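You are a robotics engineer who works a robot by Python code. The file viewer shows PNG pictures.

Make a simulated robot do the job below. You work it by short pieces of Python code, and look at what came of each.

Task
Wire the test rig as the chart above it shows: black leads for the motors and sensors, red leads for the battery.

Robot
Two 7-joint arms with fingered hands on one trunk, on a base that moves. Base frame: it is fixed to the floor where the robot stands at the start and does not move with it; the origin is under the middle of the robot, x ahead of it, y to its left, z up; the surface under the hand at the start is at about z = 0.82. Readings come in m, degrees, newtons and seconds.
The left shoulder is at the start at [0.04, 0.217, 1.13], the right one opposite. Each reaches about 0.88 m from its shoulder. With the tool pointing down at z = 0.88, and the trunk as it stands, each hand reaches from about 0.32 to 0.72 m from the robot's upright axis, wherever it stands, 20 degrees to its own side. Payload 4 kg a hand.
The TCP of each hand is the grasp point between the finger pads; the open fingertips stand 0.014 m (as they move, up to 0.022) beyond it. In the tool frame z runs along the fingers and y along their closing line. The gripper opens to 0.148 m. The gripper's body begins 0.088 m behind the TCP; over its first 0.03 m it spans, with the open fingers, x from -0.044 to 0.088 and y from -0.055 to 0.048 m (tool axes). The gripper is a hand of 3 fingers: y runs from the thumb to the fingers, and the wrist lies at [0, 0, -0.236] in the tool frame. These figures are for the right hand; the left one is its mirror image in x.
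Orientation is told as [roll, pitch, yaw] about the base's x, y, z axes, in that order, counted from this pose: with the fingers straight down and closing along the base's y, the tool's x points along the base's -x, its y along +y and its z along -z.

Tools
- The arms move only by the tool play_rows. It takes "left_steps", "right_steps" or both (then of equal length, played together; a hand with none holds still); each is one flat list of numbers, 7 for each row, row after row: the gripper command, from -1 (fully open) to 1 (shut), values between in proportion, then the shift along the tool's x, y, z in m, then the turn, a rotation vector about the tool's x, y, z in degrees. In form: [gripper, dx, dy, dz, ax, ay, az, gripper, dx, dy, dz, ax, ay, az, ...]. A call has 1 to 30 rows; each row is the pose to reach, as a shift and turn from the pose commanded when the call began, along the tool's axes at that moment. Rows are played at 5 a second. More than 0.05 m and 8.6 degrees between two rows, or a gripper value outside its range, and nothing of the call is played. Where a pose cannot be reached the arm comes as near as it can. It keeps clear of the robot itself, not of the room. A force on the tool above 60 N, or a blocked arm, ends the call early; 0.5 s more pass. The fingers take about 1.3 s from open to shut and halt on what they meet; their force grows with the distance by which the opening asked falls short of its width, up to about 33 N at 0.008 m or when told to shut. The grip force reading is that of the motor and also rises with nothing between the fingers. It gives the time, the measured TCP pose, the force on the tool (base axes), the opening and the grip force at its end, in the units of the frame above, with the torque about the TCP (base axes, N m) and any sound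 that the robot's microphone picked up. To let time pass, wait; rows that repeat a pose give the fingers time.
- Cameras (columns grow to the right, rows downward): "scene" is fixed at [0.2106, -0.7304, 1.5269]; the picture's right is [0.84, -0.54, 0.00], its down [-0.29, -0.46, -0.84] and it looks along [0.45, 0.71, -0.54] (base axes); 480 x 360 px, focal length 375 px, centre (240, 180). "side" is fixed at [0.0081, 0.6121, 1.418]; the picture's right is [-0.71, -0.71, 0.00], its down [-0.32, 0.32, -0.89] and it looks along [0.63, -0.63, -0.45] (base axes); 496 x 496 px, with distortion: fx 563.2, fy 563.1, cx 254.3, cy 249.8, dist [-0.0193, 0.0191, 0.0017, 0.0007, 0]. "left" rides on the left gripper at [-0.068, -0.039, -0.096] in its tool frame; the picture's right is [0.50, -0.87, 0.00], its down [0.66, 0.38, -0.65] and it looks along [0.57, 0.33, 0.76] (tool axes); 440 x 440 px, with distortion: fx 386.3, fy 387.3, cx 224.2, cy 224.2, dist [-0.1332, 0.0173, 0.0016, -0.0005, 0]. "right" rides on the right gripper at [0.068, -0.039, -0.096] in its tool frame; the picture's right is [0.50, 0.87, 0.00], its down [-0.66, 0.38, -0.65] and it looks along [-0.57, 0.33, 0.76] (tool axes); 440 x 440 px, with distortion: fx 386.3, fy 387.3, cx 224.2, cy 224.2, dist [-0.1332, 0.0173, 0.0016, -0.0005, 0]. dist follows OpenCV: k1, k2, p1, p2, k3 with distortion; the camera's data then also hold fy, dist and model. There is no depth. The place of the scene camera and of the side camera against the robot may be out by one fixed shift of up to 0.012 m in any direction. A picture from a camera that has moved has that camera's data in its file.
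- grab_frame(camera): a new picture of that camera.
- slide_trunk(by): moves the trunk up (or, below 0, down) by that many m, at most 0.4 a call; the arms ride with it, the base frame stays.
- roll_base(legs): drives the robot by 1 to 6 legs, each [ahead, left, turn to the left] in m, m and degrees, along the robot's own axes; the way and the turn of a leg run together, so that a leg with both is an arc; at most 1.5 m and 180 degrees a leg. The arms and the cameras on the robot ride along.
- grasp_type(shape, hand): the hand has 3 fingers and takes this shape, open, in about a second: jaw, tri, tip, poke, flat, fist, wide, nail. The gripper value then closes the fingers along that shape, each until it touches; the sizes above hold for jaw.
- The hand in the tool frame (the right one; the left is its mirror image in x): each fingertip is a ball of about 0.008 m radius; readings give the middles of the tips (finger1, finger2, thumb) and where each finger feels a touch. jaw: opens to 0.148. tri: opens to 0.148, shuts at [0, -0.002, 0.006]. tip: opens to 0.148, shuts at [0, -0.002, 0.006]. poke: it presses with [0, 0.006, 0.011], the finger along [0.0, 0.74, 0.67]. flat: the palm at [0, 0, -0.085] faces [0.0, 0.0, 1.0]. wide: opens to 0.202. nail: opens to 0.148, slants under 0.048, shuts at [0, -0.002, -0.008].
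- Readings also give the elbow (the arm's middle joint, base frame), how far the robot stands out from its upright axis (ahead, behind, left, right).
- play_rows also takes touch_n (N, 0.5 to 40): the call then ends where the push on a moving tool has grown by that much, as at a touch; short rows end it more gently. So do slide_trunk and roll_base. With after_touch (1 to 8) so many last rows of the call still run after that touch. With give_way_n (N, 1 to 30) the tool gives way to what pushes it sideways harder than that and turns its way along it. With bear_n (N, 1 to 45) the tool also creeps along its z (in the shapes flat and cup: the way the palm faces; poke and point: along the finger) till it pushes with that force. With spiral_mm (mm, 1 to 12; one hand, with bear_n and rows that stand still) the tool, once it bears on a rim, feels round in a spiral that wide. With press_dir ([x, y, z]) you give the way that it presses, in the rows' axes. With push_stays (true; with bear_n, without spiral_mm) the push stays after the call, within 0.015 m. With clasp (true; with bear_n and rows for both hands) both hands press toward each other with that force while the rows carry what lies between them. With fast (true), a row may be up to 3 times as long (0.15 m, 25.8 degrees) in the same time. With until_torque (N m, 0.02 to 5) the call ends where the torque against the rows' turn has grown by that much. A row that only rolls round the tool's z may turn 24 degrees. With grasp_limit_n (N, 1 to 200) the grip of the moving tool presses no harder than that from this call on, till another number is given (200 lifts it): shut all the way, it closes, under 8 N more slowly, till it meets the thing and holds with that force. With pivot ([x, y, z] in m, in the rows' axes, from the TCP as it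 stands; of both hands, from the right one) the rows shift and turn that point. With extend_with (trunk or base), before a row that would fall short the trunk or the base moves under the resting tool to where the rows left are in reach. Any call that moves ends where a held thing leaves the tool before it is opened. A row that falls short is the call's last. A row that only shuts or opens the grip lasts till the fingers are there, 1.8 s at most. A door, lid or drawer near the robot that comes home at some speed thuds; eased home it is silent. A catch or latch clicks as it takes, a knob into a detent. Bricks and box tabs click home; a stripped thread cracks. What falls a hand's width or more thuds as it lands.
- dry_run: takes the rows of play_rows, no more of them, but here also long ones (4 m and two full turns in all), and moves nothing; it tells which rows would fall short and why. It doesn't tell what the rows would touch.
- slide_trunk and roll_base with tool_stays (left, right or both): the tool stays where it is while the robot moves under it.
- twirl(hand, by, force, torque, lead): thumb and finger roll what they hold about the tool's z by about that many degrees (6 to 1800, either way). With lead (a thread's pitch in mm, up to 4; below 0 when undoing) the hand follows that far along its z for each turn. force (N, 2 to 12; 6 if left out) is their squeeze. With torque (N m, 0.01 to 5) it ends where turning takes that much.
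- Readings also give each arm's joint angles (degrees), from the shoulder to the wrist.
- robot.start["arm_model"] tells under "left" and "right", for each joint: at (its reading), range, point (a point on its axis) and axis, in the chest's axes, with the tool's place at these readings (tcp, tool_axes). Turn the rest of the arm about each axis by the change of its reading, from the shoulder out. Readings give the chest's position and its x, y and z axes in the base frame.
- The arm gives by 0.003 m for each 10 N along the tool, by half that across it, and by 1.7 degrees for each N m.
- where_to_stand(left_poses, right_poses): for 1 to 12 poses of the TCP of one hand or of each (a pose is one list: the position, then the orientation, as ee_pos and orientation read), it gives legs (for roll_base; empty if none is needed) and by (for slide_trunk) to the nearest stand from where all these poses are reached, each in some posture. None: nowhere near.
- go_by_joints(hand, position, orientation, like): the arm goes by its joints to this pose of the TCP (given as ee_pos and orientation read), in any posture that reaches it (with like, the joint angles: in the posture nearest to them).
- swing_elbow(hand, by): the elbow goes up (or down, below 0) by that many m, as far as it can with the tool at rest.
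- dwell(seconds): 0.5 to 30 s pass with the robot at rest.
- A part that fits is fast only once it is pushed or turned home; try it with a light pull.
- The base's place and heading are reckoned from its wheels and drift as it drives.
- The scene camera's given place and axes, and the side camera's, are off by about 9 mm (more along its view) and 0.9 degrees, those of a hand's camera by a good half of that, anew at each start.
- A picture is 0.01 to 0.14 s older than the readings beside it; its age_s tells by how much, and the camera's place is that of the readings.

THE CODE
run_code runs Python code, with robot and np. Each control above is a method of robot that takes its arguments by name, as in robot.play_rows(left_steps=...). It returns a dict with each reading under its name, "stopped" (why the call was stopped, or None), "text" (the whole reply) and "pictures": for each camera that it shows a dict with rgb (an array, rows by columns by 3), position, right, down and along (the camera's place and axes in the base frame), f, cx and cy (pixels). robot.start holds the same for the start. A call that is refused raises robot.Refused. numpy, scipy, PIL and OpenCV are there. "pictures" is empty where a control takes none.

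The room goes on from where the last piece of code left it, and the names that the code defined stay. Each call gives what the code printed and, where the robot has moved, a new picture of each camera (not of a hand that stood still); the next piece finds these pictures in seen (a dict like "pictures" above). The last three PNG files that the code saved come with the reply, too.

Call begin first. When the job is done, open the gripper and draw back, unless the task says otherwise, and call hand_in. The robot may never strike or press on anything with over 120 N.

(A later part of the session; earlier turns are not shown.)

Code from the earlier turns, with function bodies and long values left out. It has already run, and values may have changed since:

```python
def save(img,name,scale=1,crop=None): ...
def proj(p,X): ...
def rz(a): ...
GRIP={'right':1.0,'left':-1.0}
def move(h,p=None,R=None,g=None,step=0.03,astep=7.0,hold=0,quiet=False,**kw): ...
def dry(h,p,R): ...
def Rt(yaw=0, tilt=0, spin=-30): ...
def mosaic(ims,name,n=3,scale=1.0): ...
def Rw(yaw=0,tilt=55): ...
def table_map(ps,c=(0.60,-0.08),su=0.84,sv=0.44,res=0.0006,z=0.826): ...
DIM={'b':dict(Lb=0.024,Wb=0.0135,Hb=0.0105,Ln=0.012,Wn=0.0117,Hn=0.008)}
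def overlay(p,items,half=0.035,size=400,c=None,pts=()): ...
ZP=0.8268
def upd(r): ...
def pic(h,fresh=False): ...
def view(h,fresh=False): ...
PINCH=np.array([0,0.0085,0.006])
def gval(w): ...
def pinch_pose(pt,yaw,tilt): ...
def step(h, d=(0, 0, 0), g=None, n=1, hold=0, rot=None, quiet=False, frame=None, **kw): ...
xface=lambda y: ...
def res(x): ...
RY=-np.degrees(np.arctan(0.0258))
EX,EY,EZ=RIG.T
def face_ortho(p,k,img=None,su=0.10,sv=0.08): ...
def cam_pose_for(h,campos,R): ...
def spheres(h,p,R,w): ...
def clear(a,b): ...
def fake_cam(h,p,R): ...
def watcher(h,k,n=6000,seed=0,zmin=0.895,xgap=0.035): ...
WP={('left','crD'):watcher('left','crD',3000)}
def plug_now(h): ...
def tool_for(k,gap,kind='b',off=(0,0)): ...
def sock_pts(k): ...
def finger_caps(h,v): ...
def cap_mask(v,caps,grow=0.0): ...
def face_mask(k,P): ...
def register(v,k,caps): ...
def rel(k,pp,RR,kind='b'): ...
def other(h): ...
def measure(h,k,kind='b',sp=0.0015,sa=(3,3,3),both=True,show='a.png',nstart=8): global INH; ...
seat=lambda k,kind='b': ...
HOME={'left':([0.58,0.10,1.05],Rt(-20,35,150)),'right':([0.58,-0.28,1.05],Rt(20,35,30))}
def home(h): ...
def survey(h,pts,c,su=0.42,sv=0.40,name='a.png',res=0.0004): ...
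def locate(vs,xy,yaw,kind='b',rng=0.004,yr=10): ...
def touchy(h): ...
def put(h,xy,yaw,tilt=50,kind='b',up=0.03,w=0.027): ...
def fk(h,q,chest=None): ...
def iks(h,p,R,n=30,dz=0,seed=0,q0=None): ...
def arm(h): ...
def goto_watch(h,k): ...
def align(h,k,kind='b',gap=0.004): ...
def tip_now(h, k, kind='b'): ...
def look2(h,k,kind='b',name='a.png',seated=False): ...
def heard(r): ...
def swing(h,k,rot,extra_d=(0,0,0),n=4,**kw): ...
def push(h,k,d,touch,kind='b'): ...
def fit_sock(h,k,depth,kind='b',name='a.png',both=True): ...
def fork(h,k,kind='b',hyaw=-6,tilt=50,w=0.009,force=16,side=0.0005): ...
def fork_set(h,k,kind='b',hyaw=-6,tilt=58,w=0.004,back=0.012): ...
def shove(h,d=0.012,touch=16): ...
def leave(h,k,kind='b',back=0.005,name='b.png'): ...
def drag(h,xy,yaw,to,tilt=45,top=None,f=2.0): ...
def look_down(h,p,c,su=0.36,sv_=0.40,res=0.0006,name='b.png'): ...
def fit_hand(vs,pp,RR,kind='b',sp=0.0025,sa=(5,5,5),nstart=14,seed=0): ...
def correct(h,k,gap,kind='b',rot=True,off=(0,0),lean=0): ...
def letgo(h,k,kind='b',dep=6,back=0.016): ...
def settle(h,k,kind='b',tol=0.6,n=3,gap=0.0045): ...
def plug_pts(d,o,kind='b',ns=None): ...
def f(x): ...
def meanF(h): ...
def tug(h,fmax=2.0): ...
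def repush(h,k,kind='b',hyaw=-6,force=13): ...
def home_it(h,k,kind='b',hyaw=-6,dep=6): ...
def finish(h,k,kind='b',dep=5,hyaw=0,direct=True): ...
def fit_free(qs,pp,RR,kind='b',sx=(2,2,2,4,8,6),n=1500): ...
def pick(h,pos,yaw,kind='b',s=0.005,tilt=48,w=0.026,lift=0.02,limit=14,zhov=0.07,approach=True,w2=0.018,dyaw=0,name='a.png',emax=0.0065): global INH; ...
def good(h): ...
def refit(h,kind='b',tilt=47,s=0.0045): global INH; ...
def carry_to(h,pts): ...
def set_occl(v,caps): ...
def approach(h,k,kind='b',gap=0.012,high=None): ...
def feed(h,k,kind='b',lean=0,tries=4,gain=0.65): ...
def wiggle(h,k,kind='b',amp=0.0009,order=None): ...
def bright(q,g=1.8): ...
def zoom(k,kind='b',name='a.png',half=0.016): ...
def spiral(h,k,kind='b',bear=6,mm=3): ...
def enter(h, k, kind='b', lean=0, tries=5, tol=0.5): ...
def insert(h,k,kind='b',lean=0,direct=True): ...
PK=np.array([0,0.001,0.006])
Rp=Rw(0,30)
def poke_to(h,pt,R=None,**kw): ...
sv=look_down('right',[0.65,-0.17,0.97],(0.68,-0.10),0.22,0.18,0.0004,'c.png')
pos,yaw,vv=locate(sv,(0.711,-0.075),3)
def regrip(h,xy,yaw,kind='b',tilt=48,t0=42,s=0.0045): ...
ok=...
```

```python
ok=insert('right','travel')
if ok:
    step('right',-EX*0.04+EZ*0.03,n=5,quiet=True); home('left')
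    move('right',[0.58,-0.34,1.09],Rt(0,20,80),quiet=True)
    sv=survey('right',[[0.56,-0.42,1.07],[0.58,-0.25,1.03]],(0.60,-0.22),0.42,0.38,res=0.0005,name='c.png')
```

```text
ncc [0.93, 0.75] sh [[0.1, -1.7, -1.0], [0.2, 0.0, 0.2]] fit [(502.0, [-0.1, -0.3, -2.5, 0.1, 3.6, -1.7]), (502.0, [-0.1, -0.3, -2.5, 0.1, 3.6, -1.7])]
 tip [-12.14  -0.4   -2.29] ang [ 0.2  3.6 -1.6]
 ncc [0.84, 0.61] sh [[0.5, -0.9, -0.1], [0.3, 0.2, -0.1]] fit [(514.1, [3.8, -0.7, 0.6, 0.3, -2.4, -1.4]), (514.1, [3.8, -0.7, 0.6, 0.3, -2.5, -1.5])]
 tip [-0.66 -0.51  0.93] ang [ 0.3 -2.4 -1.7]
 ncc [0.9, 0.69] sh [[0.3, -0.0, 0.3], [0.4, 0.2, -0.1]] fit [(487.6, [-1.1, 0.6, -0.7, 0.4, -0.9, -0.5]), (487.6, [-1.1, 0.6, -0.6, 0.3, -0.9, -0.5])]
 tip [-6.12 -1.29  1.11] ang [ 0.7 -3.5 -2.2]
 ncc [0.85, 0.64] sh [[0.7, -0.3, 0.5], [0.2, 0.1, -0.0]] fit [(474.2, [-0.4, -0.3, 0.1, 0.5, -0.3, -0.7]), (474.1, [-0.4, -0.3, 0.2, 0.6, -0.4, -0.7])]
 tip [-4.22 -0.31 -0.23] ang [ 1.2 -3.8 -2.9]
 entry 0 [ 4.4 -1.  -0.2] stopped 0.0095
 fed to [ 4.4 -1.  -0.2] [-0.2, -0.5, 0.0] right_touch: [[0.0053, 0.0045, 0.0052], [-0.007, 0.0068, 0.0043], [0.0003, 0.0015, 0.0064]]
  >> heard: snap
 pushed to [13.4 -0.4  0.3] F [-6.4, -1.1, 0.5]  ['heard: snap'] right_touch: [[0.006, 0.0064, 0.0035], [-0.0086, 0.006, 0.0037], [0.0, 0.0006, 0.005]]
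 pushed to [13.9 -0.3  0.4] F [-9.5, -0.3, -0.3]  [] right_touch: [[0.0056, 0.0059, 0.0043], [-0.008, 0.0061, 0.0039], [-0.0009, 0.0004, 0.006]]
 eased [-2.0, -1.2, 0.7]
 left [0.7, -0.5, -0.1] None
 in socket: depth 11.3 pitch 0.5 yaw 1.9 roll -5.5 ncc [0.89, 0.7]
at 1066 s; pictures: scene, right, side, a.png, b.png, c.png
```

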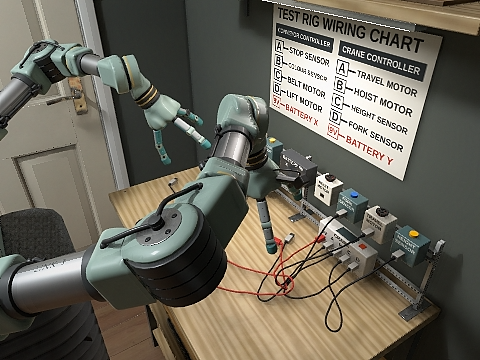

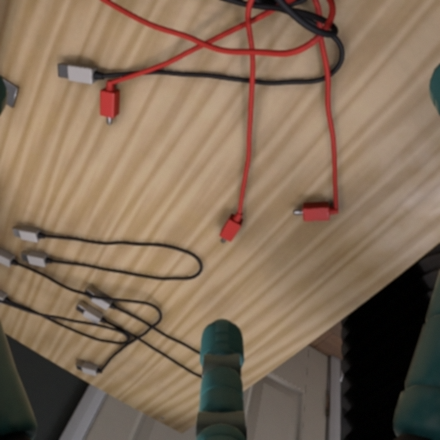

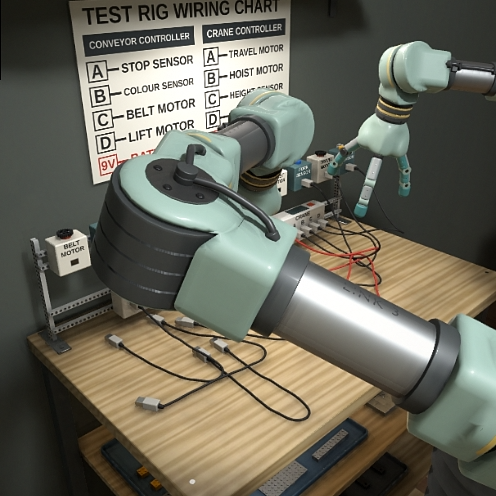

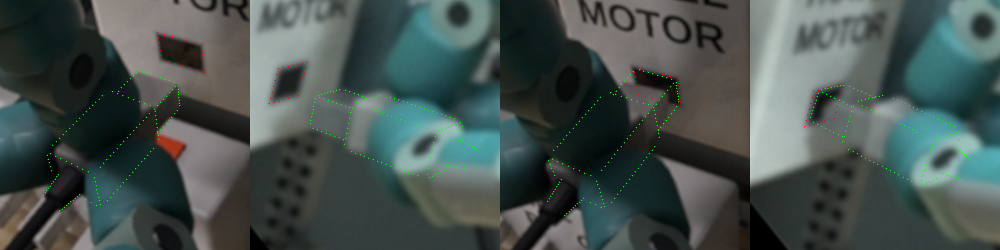

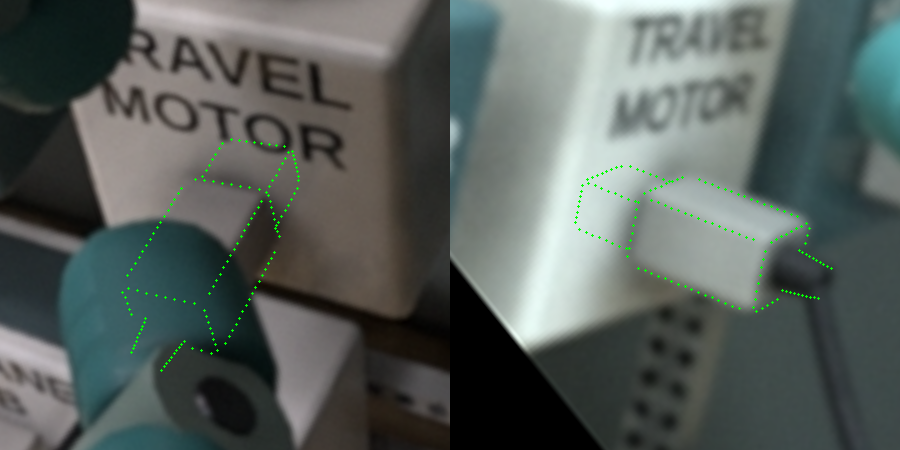

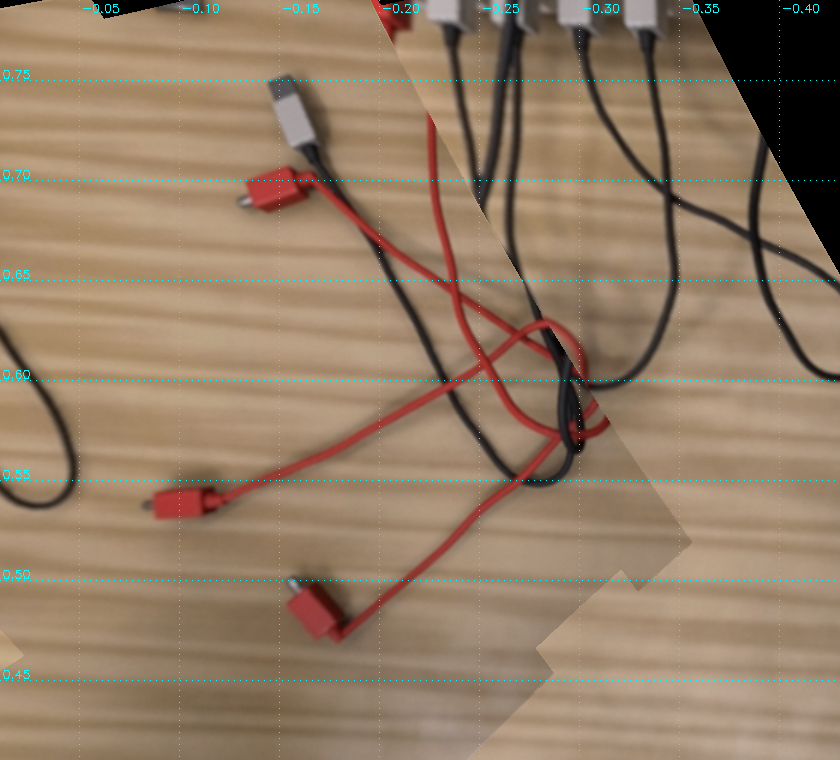

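```python
pos,yaw,vv=locate(sv,(0.733,-0.157),20)
move('right',*pinch_pose([0.68,-0.15,0.98],15,35),g=gval(0.024),quiet=True)
ok=pick('right',pos,yaw,s=0.013,tilt=36,w=0.024,name='b.png',limit=12,emax=0.0085,lift=0.012)
if ok:
    move('right',*pinch_pose([0.735,-0.09,0.85],25,36),step=0.006,quiet=True,hold=1)
    put('right',(0.73,-0.075),25,tilt=36,up=0.05)
    sv=look_down('right',[0.63,-0.21,1.0],(0.66,-0.13),0.26,0.24,0.0005,'c.png')
```

```text
located [ 0.7164 -0.1654  0.8267] 23.8 1160 2
 located [ 0.7167 -0.1637  0.8267] 20.8 374 1
 located [ 0.7169 -0.1671  0.8267] 31.8 486 1
 pinch in plug frame [11.8 -1.   6.2] None
 down2 right_touch: [[0.01, 0.0106, 0.0129], [-0.0104, 0.0109, 0.0136], -] F 2.95 dz 0.0005124999999999999
 held w 0.0088 11.9 [[0.0125, 0.0065, 0.0051], [-0.0121, 0.0055, 0.0048], [-0.0001, -0.0049, 0.0042]] right_touch: [[0.0071, 0.0052, 0.0053], [-0.0075, 0.0064, 0.0057], [-0.0006, -0.0009, 0.0071]]
 in hand 253.8 [1.3, -0.0, -0.4, 2.6, -1.1, 1.2] tips in plug [11.5  0.4  4. ]
 put [-0.9721 -0.9267  2.6065] right_touch: [[0.0072, 0.007, 0.0055], [-0.0064, 0.0068, 0.0065], [-0.0001, -0.0003, 0.0078]]
at 1097 s; pictures: scene, right, side, b.png, c.png
```

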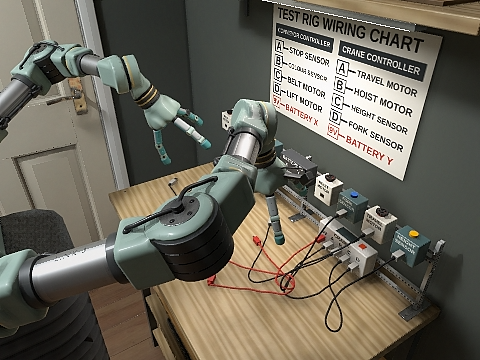

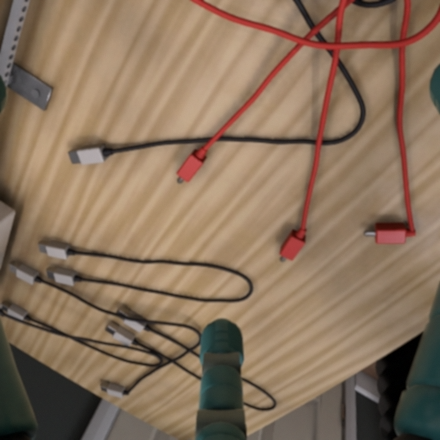

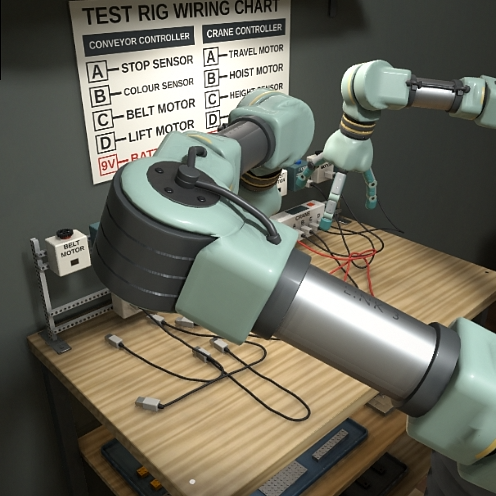

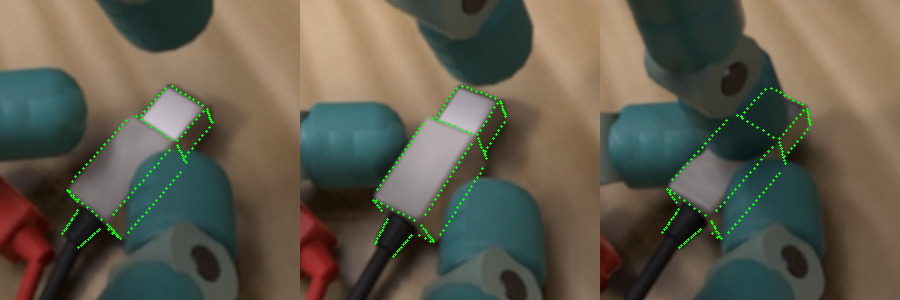

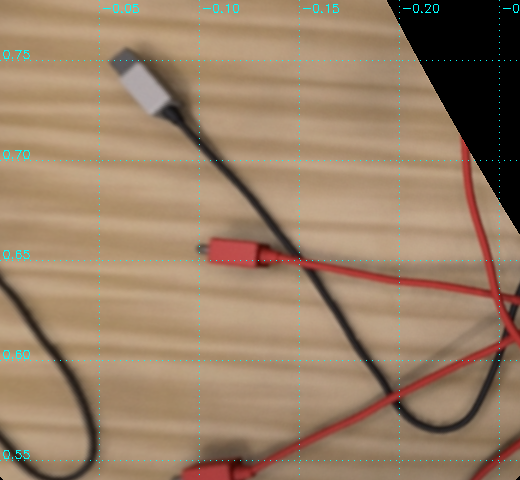

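```python
import inspect
names=[n for n,v in globals().items() if inspect.isfunction(v)]
from PIL import Image
a=robot.grab_frame(camera='scene')['pictures']['scene']['rgb']; b=robot.grab_frame(camera='side')['pictures']['side']['rgb']
Image.fromarray(a).resize((960,720),Image.LANCZOS).save('a.png'); Image.fromarray(b).resize((992,992),Image.LANCZOS).save('b.png')
```

```text
at 1097 s; pictures: a.png, b.png
```

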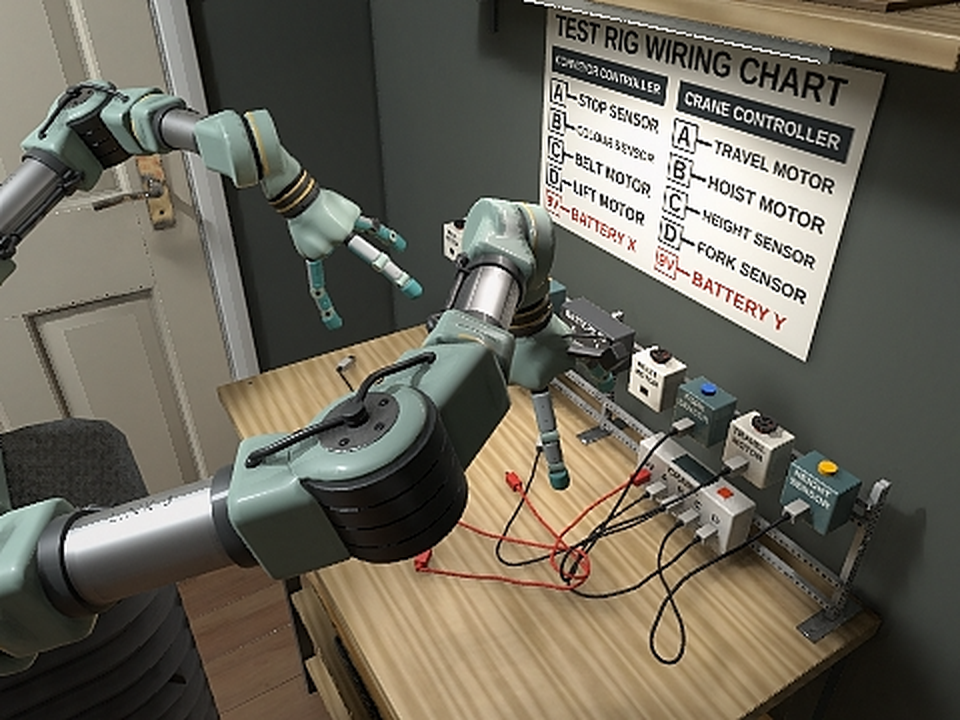

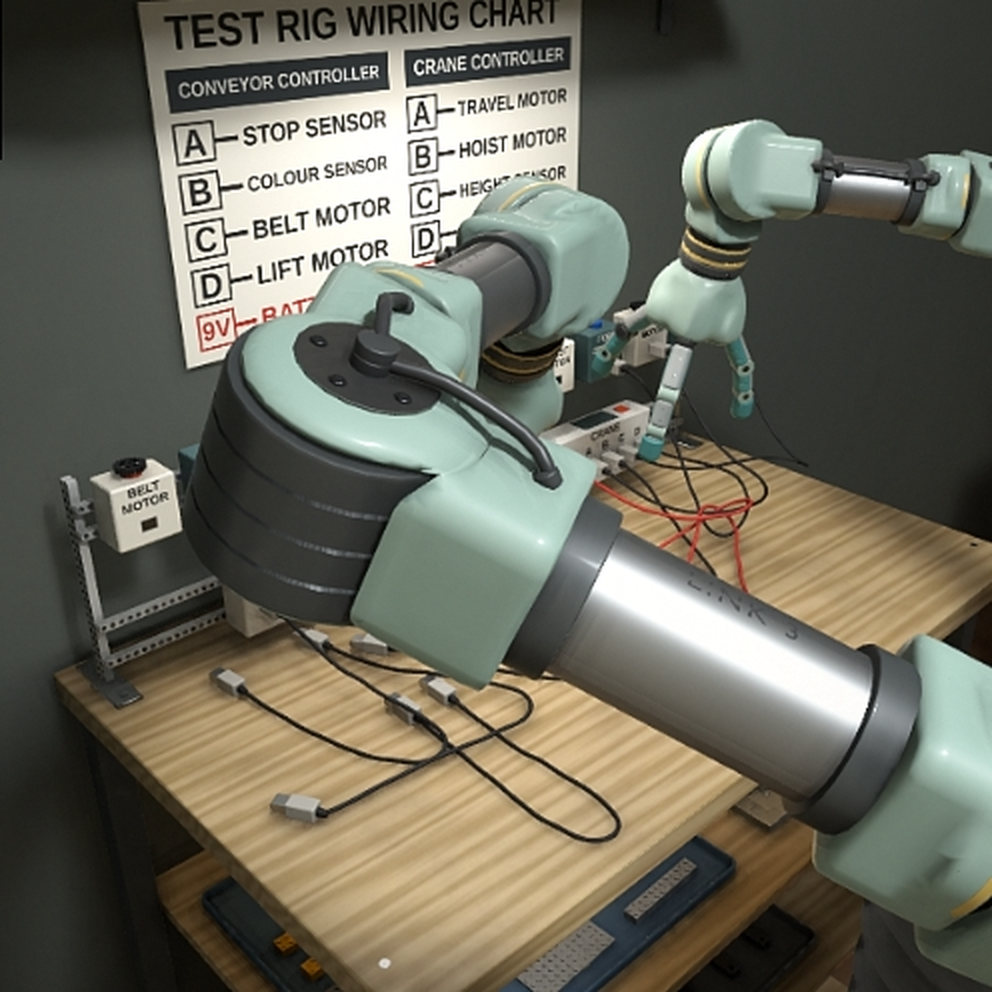

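```python
sv=survey('right',[[0.63,-0.21,1.0]],(0.63,-0.16),0.36,0.36,res=0.0004,name='a.png')
print(DIM, PINCH, ZP, HOME)
```

```text
{'b': {'Lb': 0.0235, 'Wb': 0.0136, 'Hb': 0.0115, 'Ln': 0.0113, 'Wn': 0.0116, 'Hn': 0.008}, 'r': {'Lb': 0.0235, 'Wb': 0.0133, 'Hb': 0.0115, 'Ln': 0.01, 'Wn': 0.0046, 'Hn': 0.0046}} [0.     0.0085 0.006 ] 0.8268 {'left': ([0.58, 0.1, 1.05], array([[ 0.4956, -0.6811,  0.539 ],
       [-0.7125, -0.6737, -0.1962],
       [ 0.4967, -0.2868, -0.8192]])), 'right': ([0.58, -0.28, 1.05], array([[-0.4956, -0.6811,  0.539 ],
       [-0.7125,  0.6737,  0.1962],
       [-0.4967, -0.2868, -0.8192]]))}
at 1098 s; pictures: scene, right, side, a.png
```

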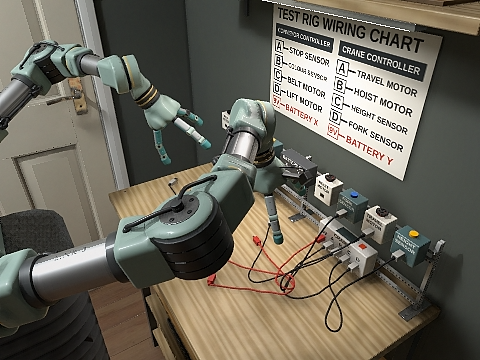

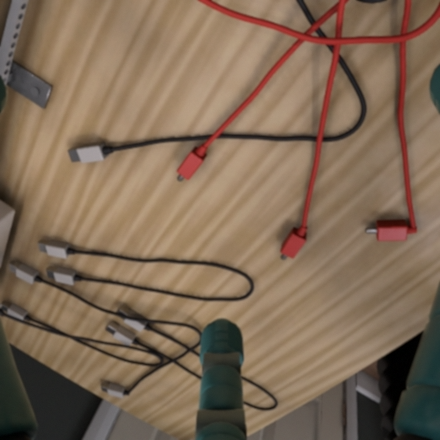

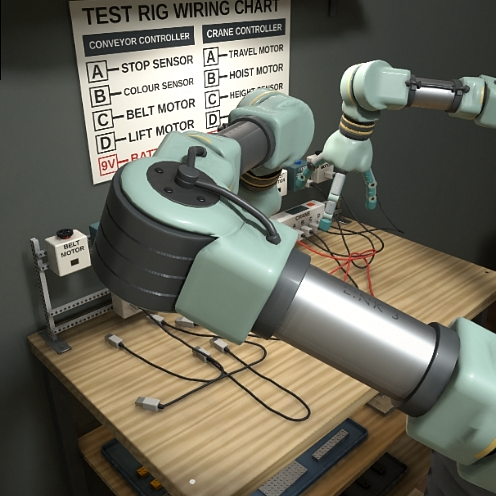

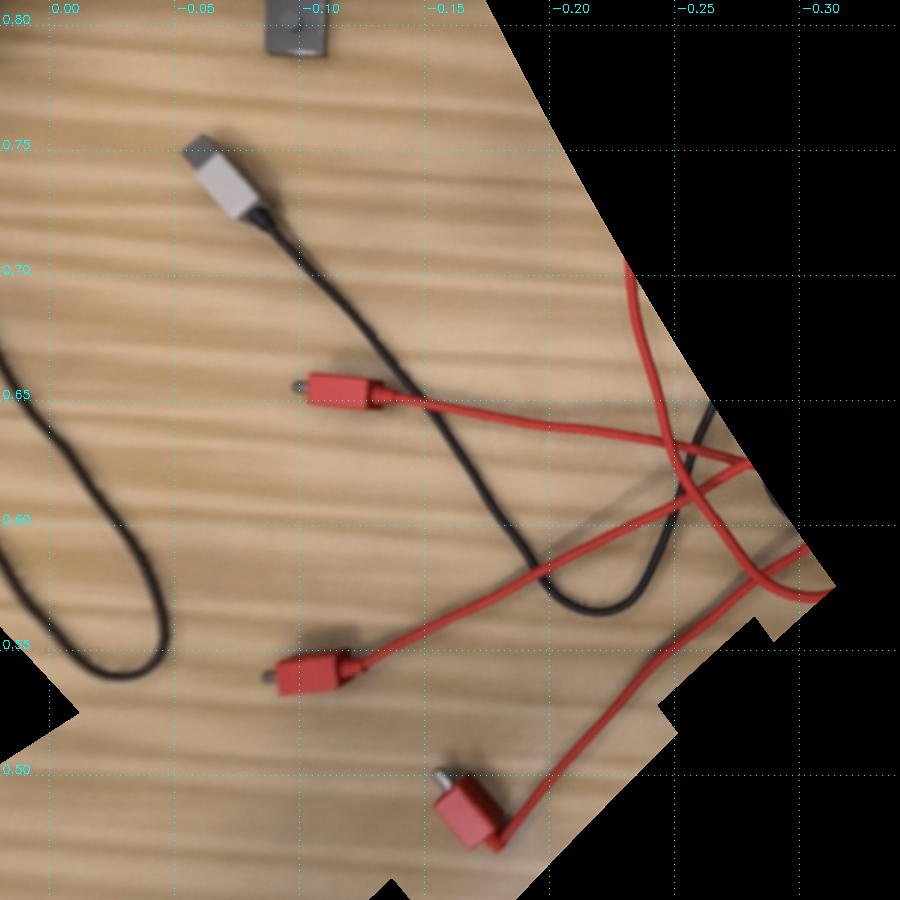

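```python
pos,yaw,vv=locate(sv,(0.736,-0.0715),40,'b',0.005,12)
ok=pick('right',pos,yaw,'b',s=0.004,tilt=47,w=0.025,limit=16)
print(ok,good('right'))
```

```text
located [ 0.7244 -0.0833  0.8267] 41.8 636 1
 located [ 0.7243 -0.0837  0.8267] 40.5 383 1
 located [ 0.7225 -0.0828  0.8267] 40.9 472 1
 pinch in plug frame [ 3.8 -1.   3.5] right_touch: [[0.0154, 0.0146, 0.0147], [-0.0164, 0.0139, 0.0124], -]
 down2 right_touch: [[0.0112, 0.0111, 0.0126], [-0.0108, 0.0121, 0.0131], -] F 3.85 dz 0.0002875
 held w 0.0084 16.0 [[0.0121, 0.0049, 0.0042], [-0.0122, 0.0065, 0.0051], [-0.0007, -0.0044, 0.0026]] right_touch: [[0.0072, 0.0051, 0.0044], [-0.0068, 0.0049, 0.0052], [0.0, 0.0002, 0.0068]]
 in hand 282.0 [1.2, 1.2, -2.0, 0.3, 3.1, 3.1] tips in plug [1.8 0.3 3.7]
True True
at 1118 s; pictures: scene, right, side, a.png
```

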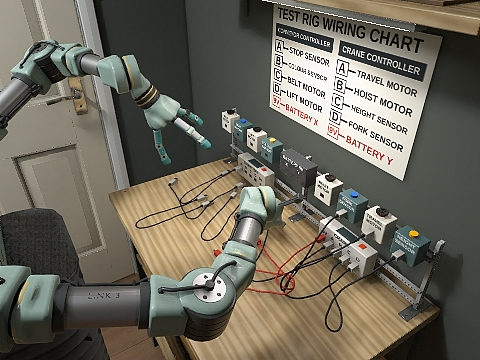

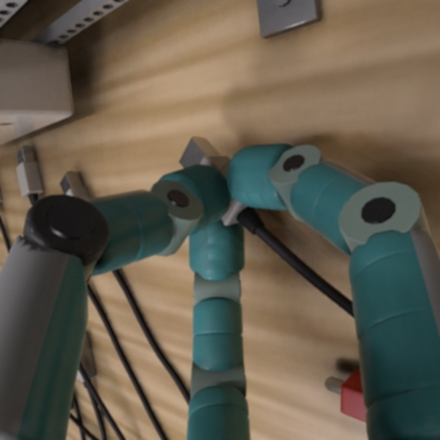

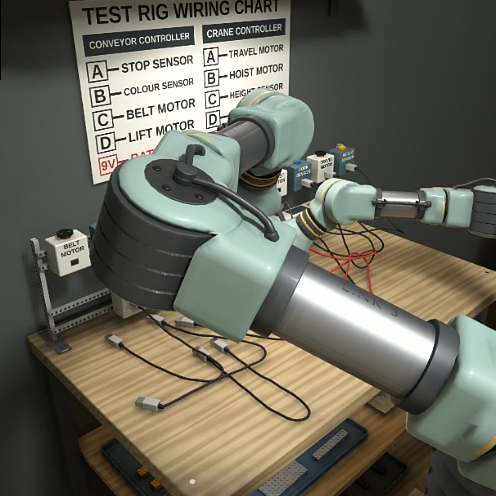

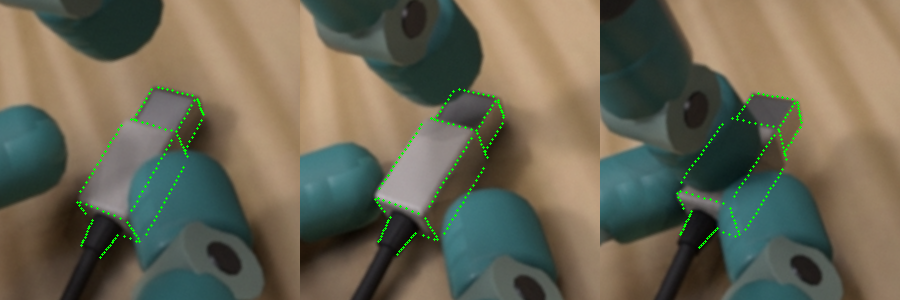

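```python
ok=carry_to('right',[([0.73,-0.14,0.85],20),([0.725,-0.175,0.87],5),([0.715,-0.195,0.935],0),([0.705,-0.2135,0.995],RY)])
print(ok,good('right'))
WP[('left','hoist')]=watcher('left','hoist',3000,zmin=0.97)
print(dry('left',*WP[('left','hoist')]))
```

```text
at [0.73, -0.14, 0.85] F [-0.13 -0.01 -0.08] w 0.0071
 at [0.725, -0.175, 0.87] F [ 0.1  -0.17  0.14] w 0.0075
 at [0.715, -0.195, 0.935] F [ 0.33  0.21 -0.13] w 0.0076
 at [0.705, -0.2135, 0.995] F [-0.07 -0.11 -0.14] w 0.0076
True True
hoist cost 1.5 [-0.097   0.1311  0.0972 61.4553 55.0858 95.5927] cam-T [-0.1258  0.2517  0.0935] uv [260.6401  49.3559]
every row is in reach
left fingertips at the last pose, as now bent (base frame): [[0.605, -0.076, 1.024], [0.655, -0.14, 1.141], [0.734, -0.044, 1.073]]
at 1131 s; pictures: scene, right, side
```

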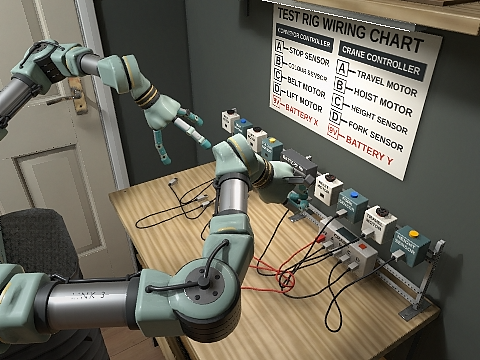

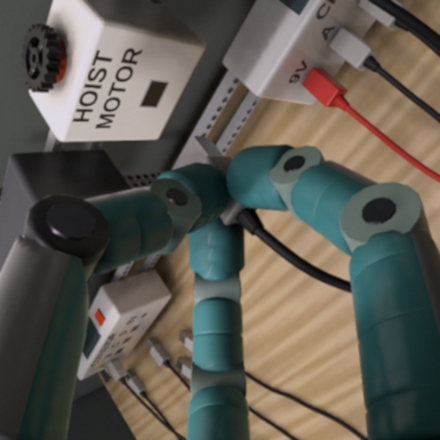

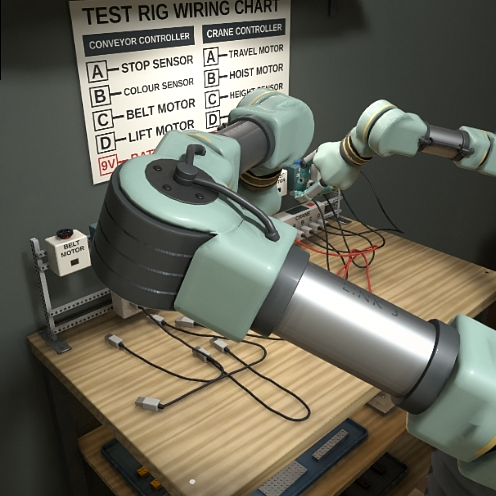

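```python
refit('right','b')
ok=insert('right','hoist','b'); print(ok)
```

```text
in hand 321.4 [0.4, -1.1, 0.6, 0.2, -2.6, -2.1] tips in plug [3.4 0.3 3.3]
 ncc [0.88, 0.78] sh [[0.7, -0.7, 0.1], [0.1, 0.1, -0.1]] fit [(483.3, [-0.3, 0.9, -2.0, -1.2, 4.2, 2.1]), (483.3, [-0.3, 0.8, -2.0, -1.2, 4.1, 2.0])]
 tip [-11.42   2.02  -2.2 ] ang [-1.1  4.1  2.1]
 ncc [0.85, 0.71] sh [[0.1, -0.1, 0.1], [0.0, 0.0, -0.1]] fit [(476.6, [4.1, -0.7, 0.4, 0.5, -1.5, -2.3]), (466.3, [0.2, -0.0, -0.0, 0.5, -0.4, -0.3])]
 tip [-0.13 -0.05  0.77] ang [ 0.5 -1.4 -2.3]
 ncc [0.86, 0.68] sh [[0.5, -1.0, -0.2], [0.2, 0.2, -0.2]] fit [(437.2, [-2.0, 0.8, -0.6, 0.2, 0.7, 1.7]), (432.8, [-1.8, 0.3, 0.0, 0.6, -1.0, 0.6])]
 tip [-6.91  1.48  0.38] ang [ 0.6 -0.7 -0.5]
 ncc [0.84, 0.68] sh [[1.0, -1.0, 0.2], [0.1, 0.1, -0.1]] fit [(467.4, [-0.5, 0.6, -0.9, -0.1, 2.8, 1.7]), (467.4, [-0.5, 0.6, -0.9, -0.2, 2.8, 1.7])]
 tip [-5.84  0.83 -0.79] ang [0.5 2.1 1.2]
 ncc [0.81, 0.71] sh [[1.1, -0.7, 0.5], [0.1, 0.1, -0.1]] fit [(481.7, [-0.3, -0.2, 0.1, -0.4, 0.5, 0.4]), (481.7, [-0.3, -0.1, 0.1, -0.4, 0.5, 0.4])]
 tip [-4.04  0.39 -0.63] ang [0.2 2.6 1.6]
 entry 0 [ 2.5 -0.2 -0.1]  0.0074
 fed to [ 7.1  0.1 -0.2] [-5.7, 1.2, -1.0] right_touch: [[0.0079, 0.0063, 0.0052], [-0.0068, 0.0054, 0.0046], [0.0004, 0.0011, 0.0066]]
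  >> heard: snap
 pushed to [13.5  0.9  0.6] F [-10.1, -0.9, -0.3]  ['heard: snap'] right_touch: [[0.0082, 0.0066, 0.0053], [-0.0072, 0.0072, 0.0047], [0.0002, 0.0017, 0.0069]]
 eased [-6.7, 0.5, -1.8]
 left [-0.8, 0.2, -0.8] None
 in socket: depth 11.1 pitch 1.8 yaw 2.1 roll -0.9 ncc [0.89, 0.75]
True
at 1155 s; pictures: scene, right, left, side, a.png, b.png
```

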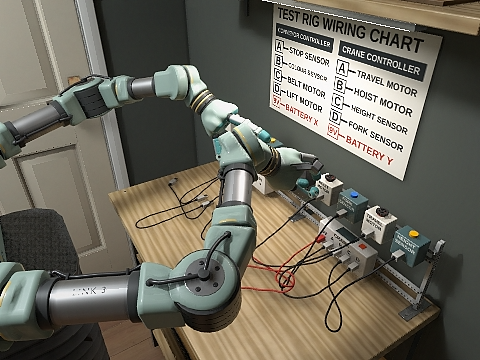

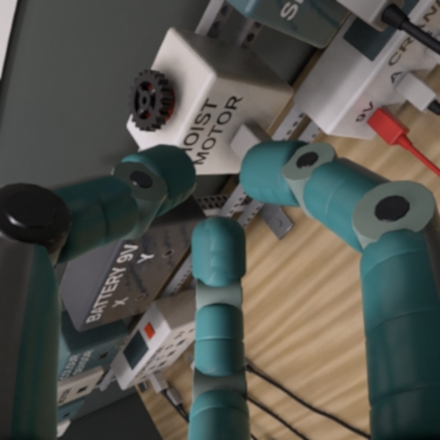

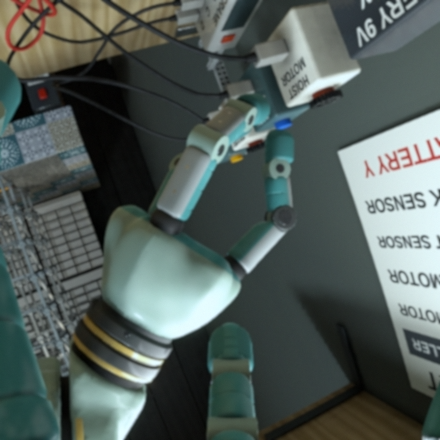

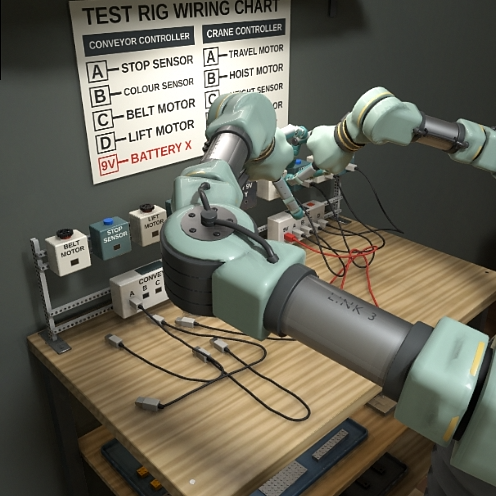

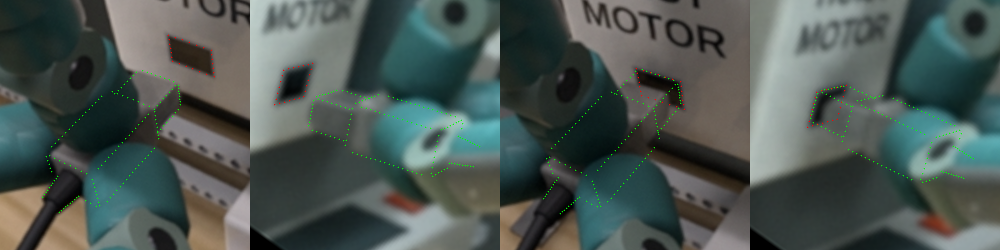

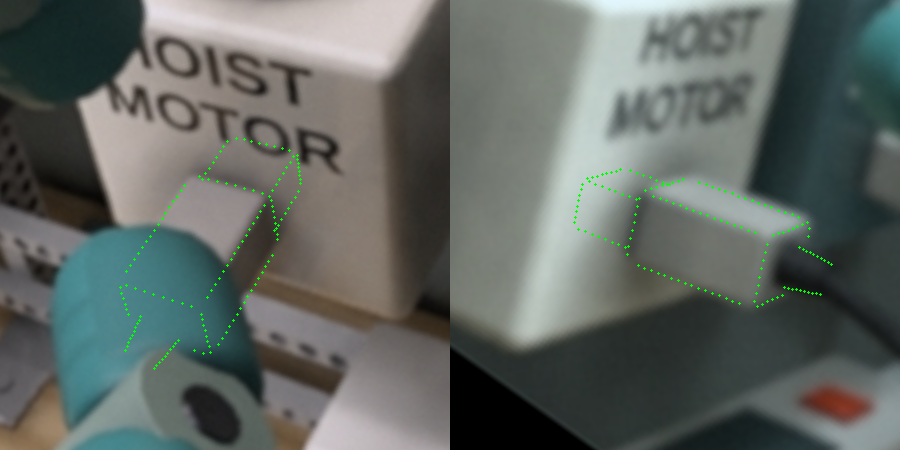

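```python
home('left')
step('right',(-0.04,0,0.02),n=3,quiet=True)
sv=survey('right',[[0.62,-0.22,1.05],[0.60,-0.38,1.04]],(0.61,-0.22),0.36,0.36,res=0.0004,name='a.png')
save(table_map([pic('right')],(0.61,-0.26),0.3,0.3,0.0004),'b.png')
```

```text
at 1163 s; pictures: scene, right, left, side, a.png, b.png
```

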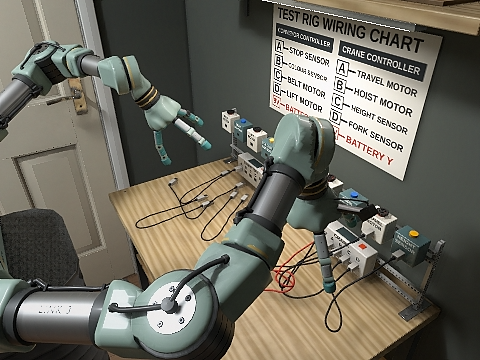

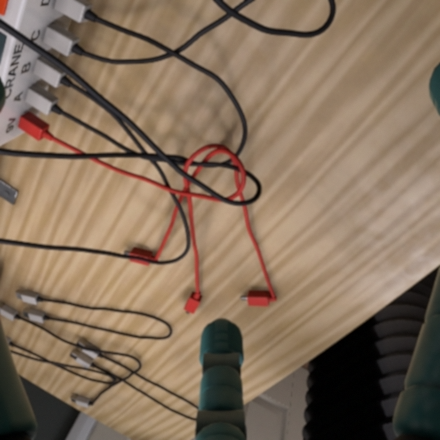

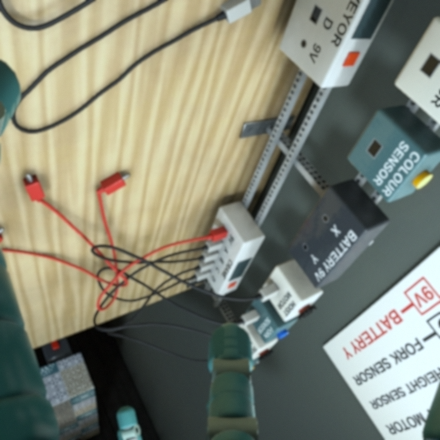

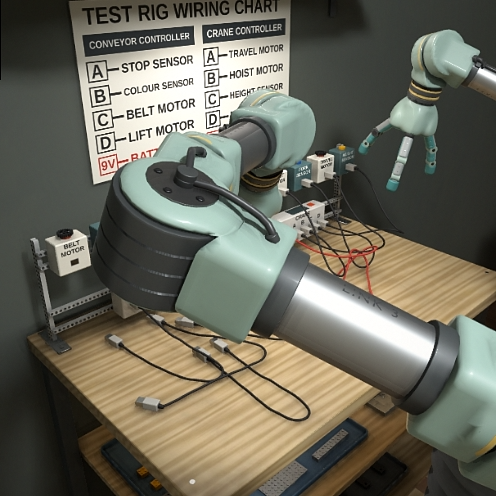

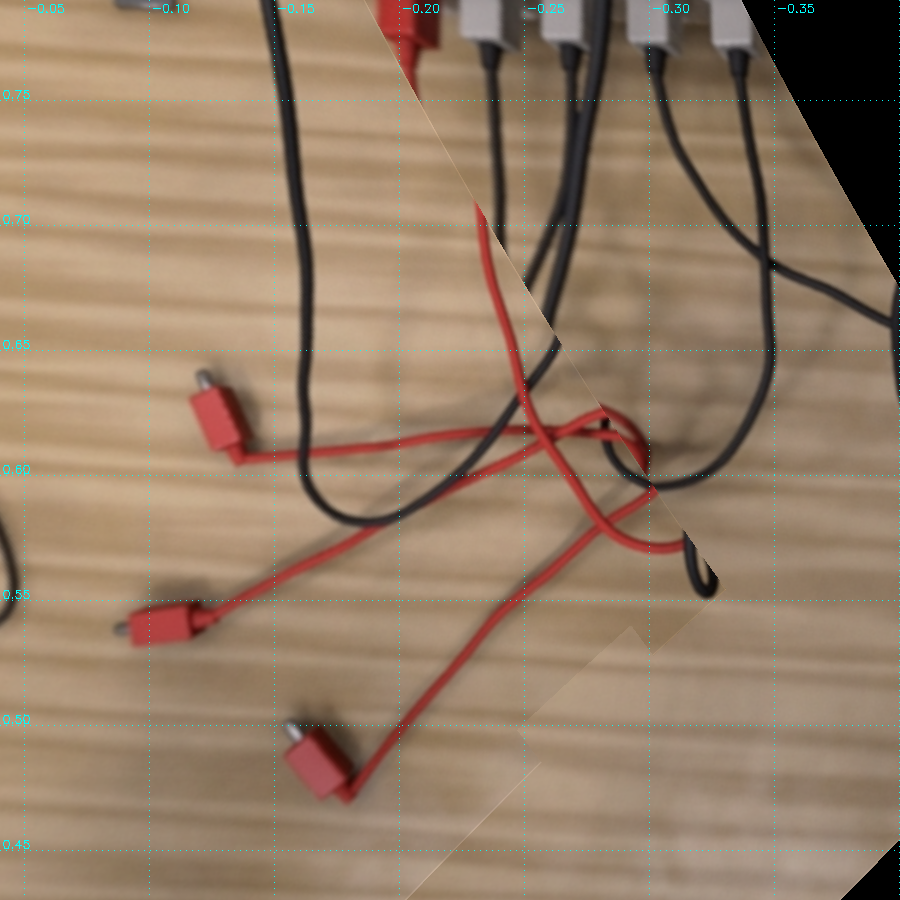

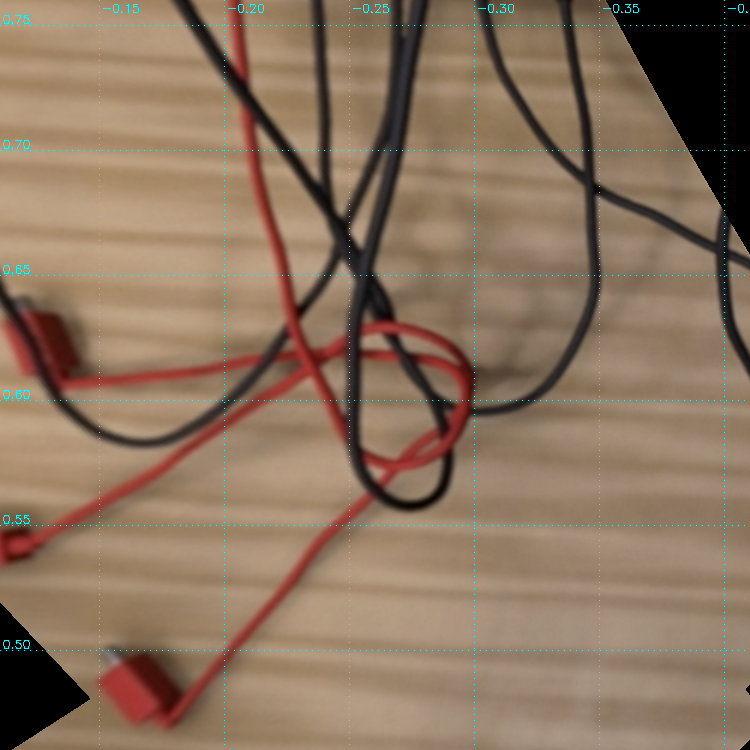

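```python
ims=[]
T=np.array([0.60,-0.28,0.845])
def crop(v,T,half=90,size=540):
    u=proj(v,T)[0]; im=Image.fromarray(v['rgb']).crop((u[0]-half,u[1]-half,u[0]+half,u[1]+half)).resize((size,size),Image.LANCZOS); return im
for p,R in [([0.50,-0.40,0.97],Rt(0,25,90)),([0.47,-0.30,0.97],Rt(-20,30,90))]:
    print(dry('right',p,R))
    move('right',p,R,quiet=True,hold=1,touch_n=None) if False else move('right',p,R,quiet=True,hold=1)
    v=pic('right'); print(proj(v,T),v['position']); ims.append(crop(v,T))
W=Image.new('RGB',(1080,540)); [W.paste(im,(540*i,0)) for i,im in enumerate(ims)]; W.save('a.png')
```

```text
every row is in reach
right fingertips at the last pose, as now bent (base frame): [[0.466, -0.474, 0.95], [0.465, -0.332, 0.949], [0.577, -0.402, 1.001]]
[[103.0132 171.9011]] [ 0.4944 -0.4685  1.0745]
every row is in reach
right fingertips at the last pose, as now bent (base frame): [[0.416, -0.357, 0.946], [0.465, -0.224, 0.946], [0.541, -0.327, 1.007]]
[[136.7256 107.7287]] [ 0.4338 -0.3602  1.0745]
at 1167 s; pictures: scene, right, side, a.png
```

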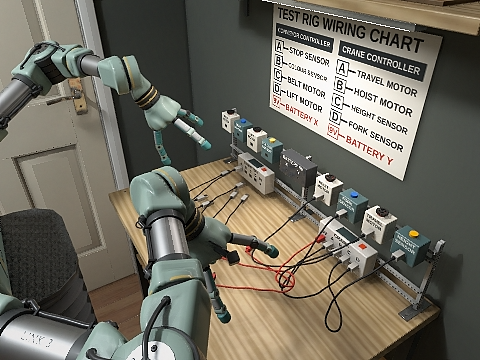

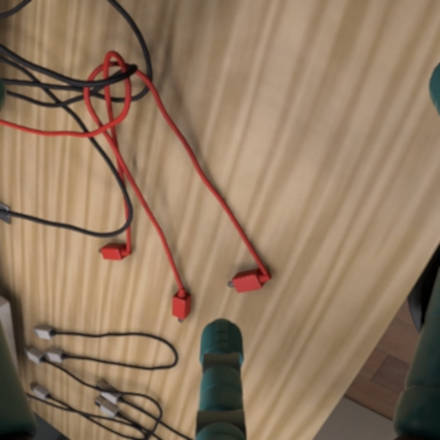

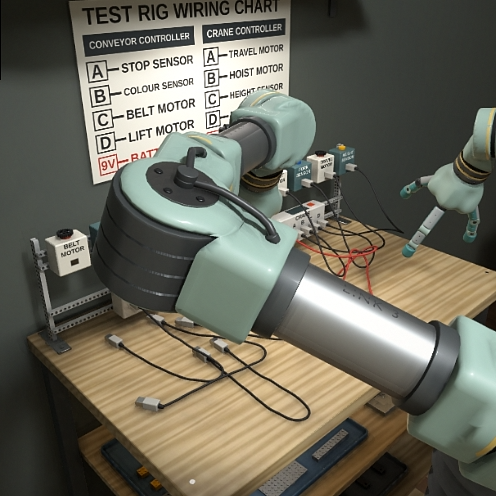

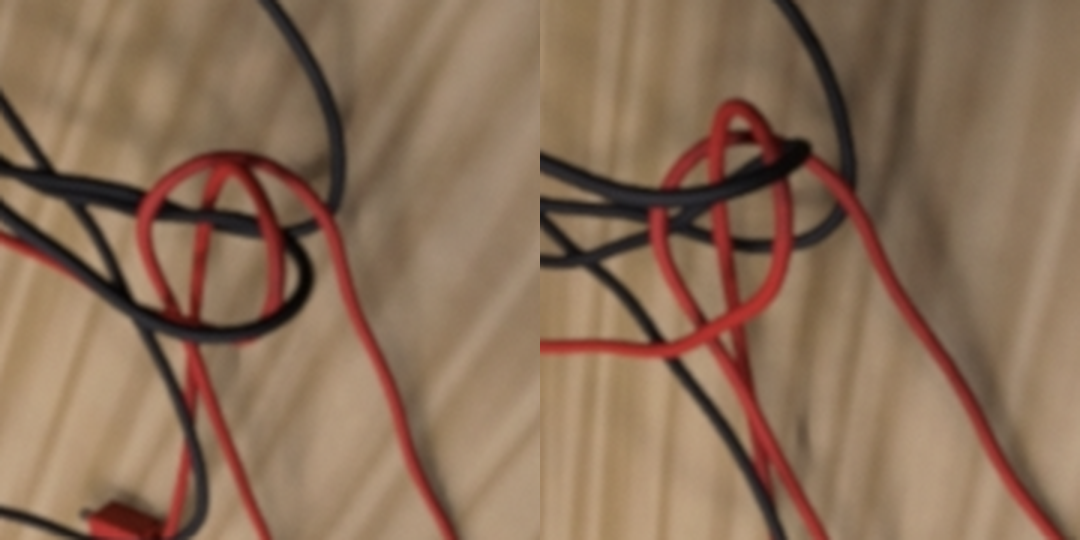

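```python
sv=survey('right',[[0.48,-0.27,0.94]],(0.51,-0.16),0.16,0.16,res=0.0002,name='a.png')
pos,yaw,vv=locate(sv,(0.487,-0.165),35,'r',0.006,25)
mosaic([overlay(vv[0],[(pos,rz(yaw),DIM['r'],'r')],0.03,500)],'b.png',1)
print(dry('right',*pinch_pose([pos[0],pos[1],0.85],yaw,47)))
```

```text
located [ 0.4769 -0.1759  0.8267] 39.8 598 1
every row is in reach
right fingertips at the last pose, as now bent (base frame): [[0.505, -0.246, 0.827], [0.414, -0.136, 0.827], [0.524, -0.137, 0.917]]
at 1169 s; pictures: scene, right, side, a.png, b.png
```

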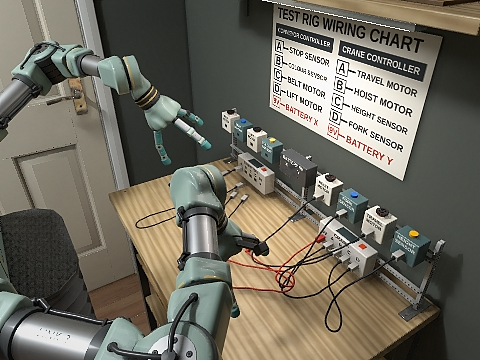

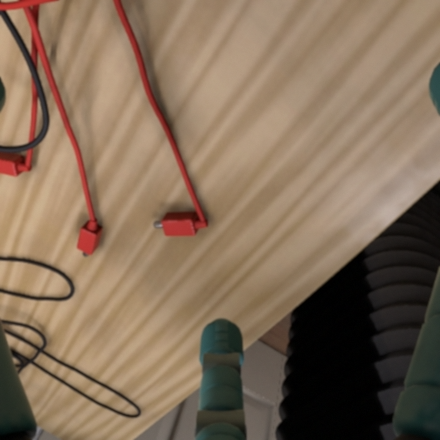

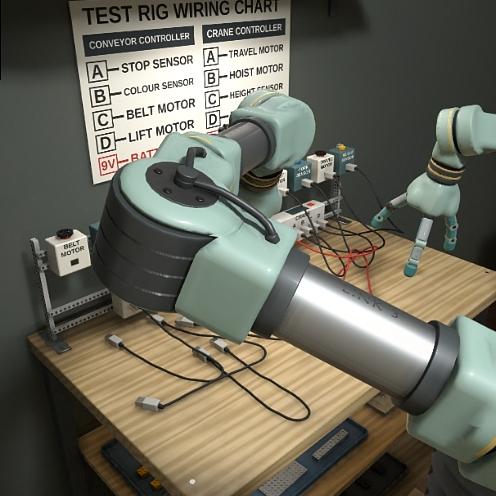

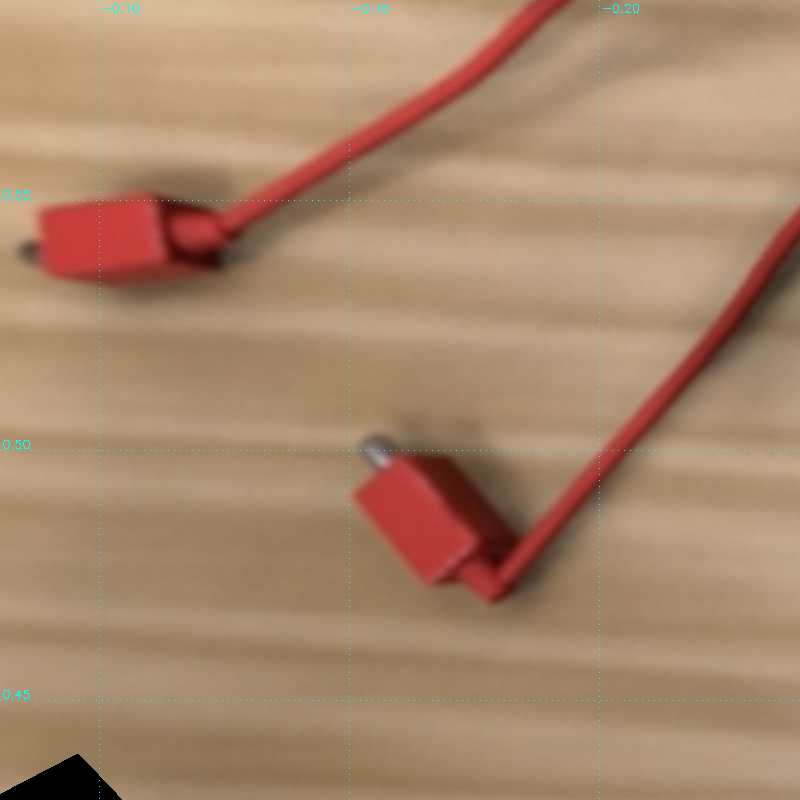

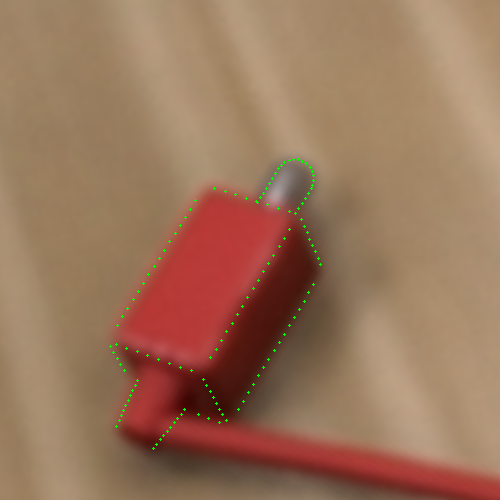

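```python
ok=pick('right',pos,yaw,'r',s=0.0055,tilt=47,w=0.025,limit=16)
print(ok,good('right')); arm('right')
```

```text
located [ 0.4759 -0.1753  0.8267] 38.5 364 1
 located [ 0.4756 -0.1754  0.8267] 43.7 501 1
 pinch in plug frame [ 5.8 -1.3  3.9] None
 down2 right_touch: [[0.0102, 0.0112, 0.0136], [-0.0124, 0.0135, 0.0109], -] F 2.86 dz 0.000535
 held w 0.0058 15.9 [[0.0129, 0.0043, 0.0051], [-0.0116, 0.0047, 0.0042], [0.0001, -0.003, 0.0042]] right_touch: [[0.0074, 0.0058, 0.0053], [-0.0066, 0.005, 0.005], [-0.0007, 0.0004, 0.007]]
 in hand 261.8 [-3.1, -1.0, -2.1, 0.2, 1.4, -2.1] tips in plug [ 8.4 -0.4  5.8]
True False
right [55.8, 61.3, -63.1, 133.8, 69.6, -67.0, -127.6] elbow [0.2139, -0.5247, 0.9876]
at 1187 s; pictures: scene, right, side, a.png
```

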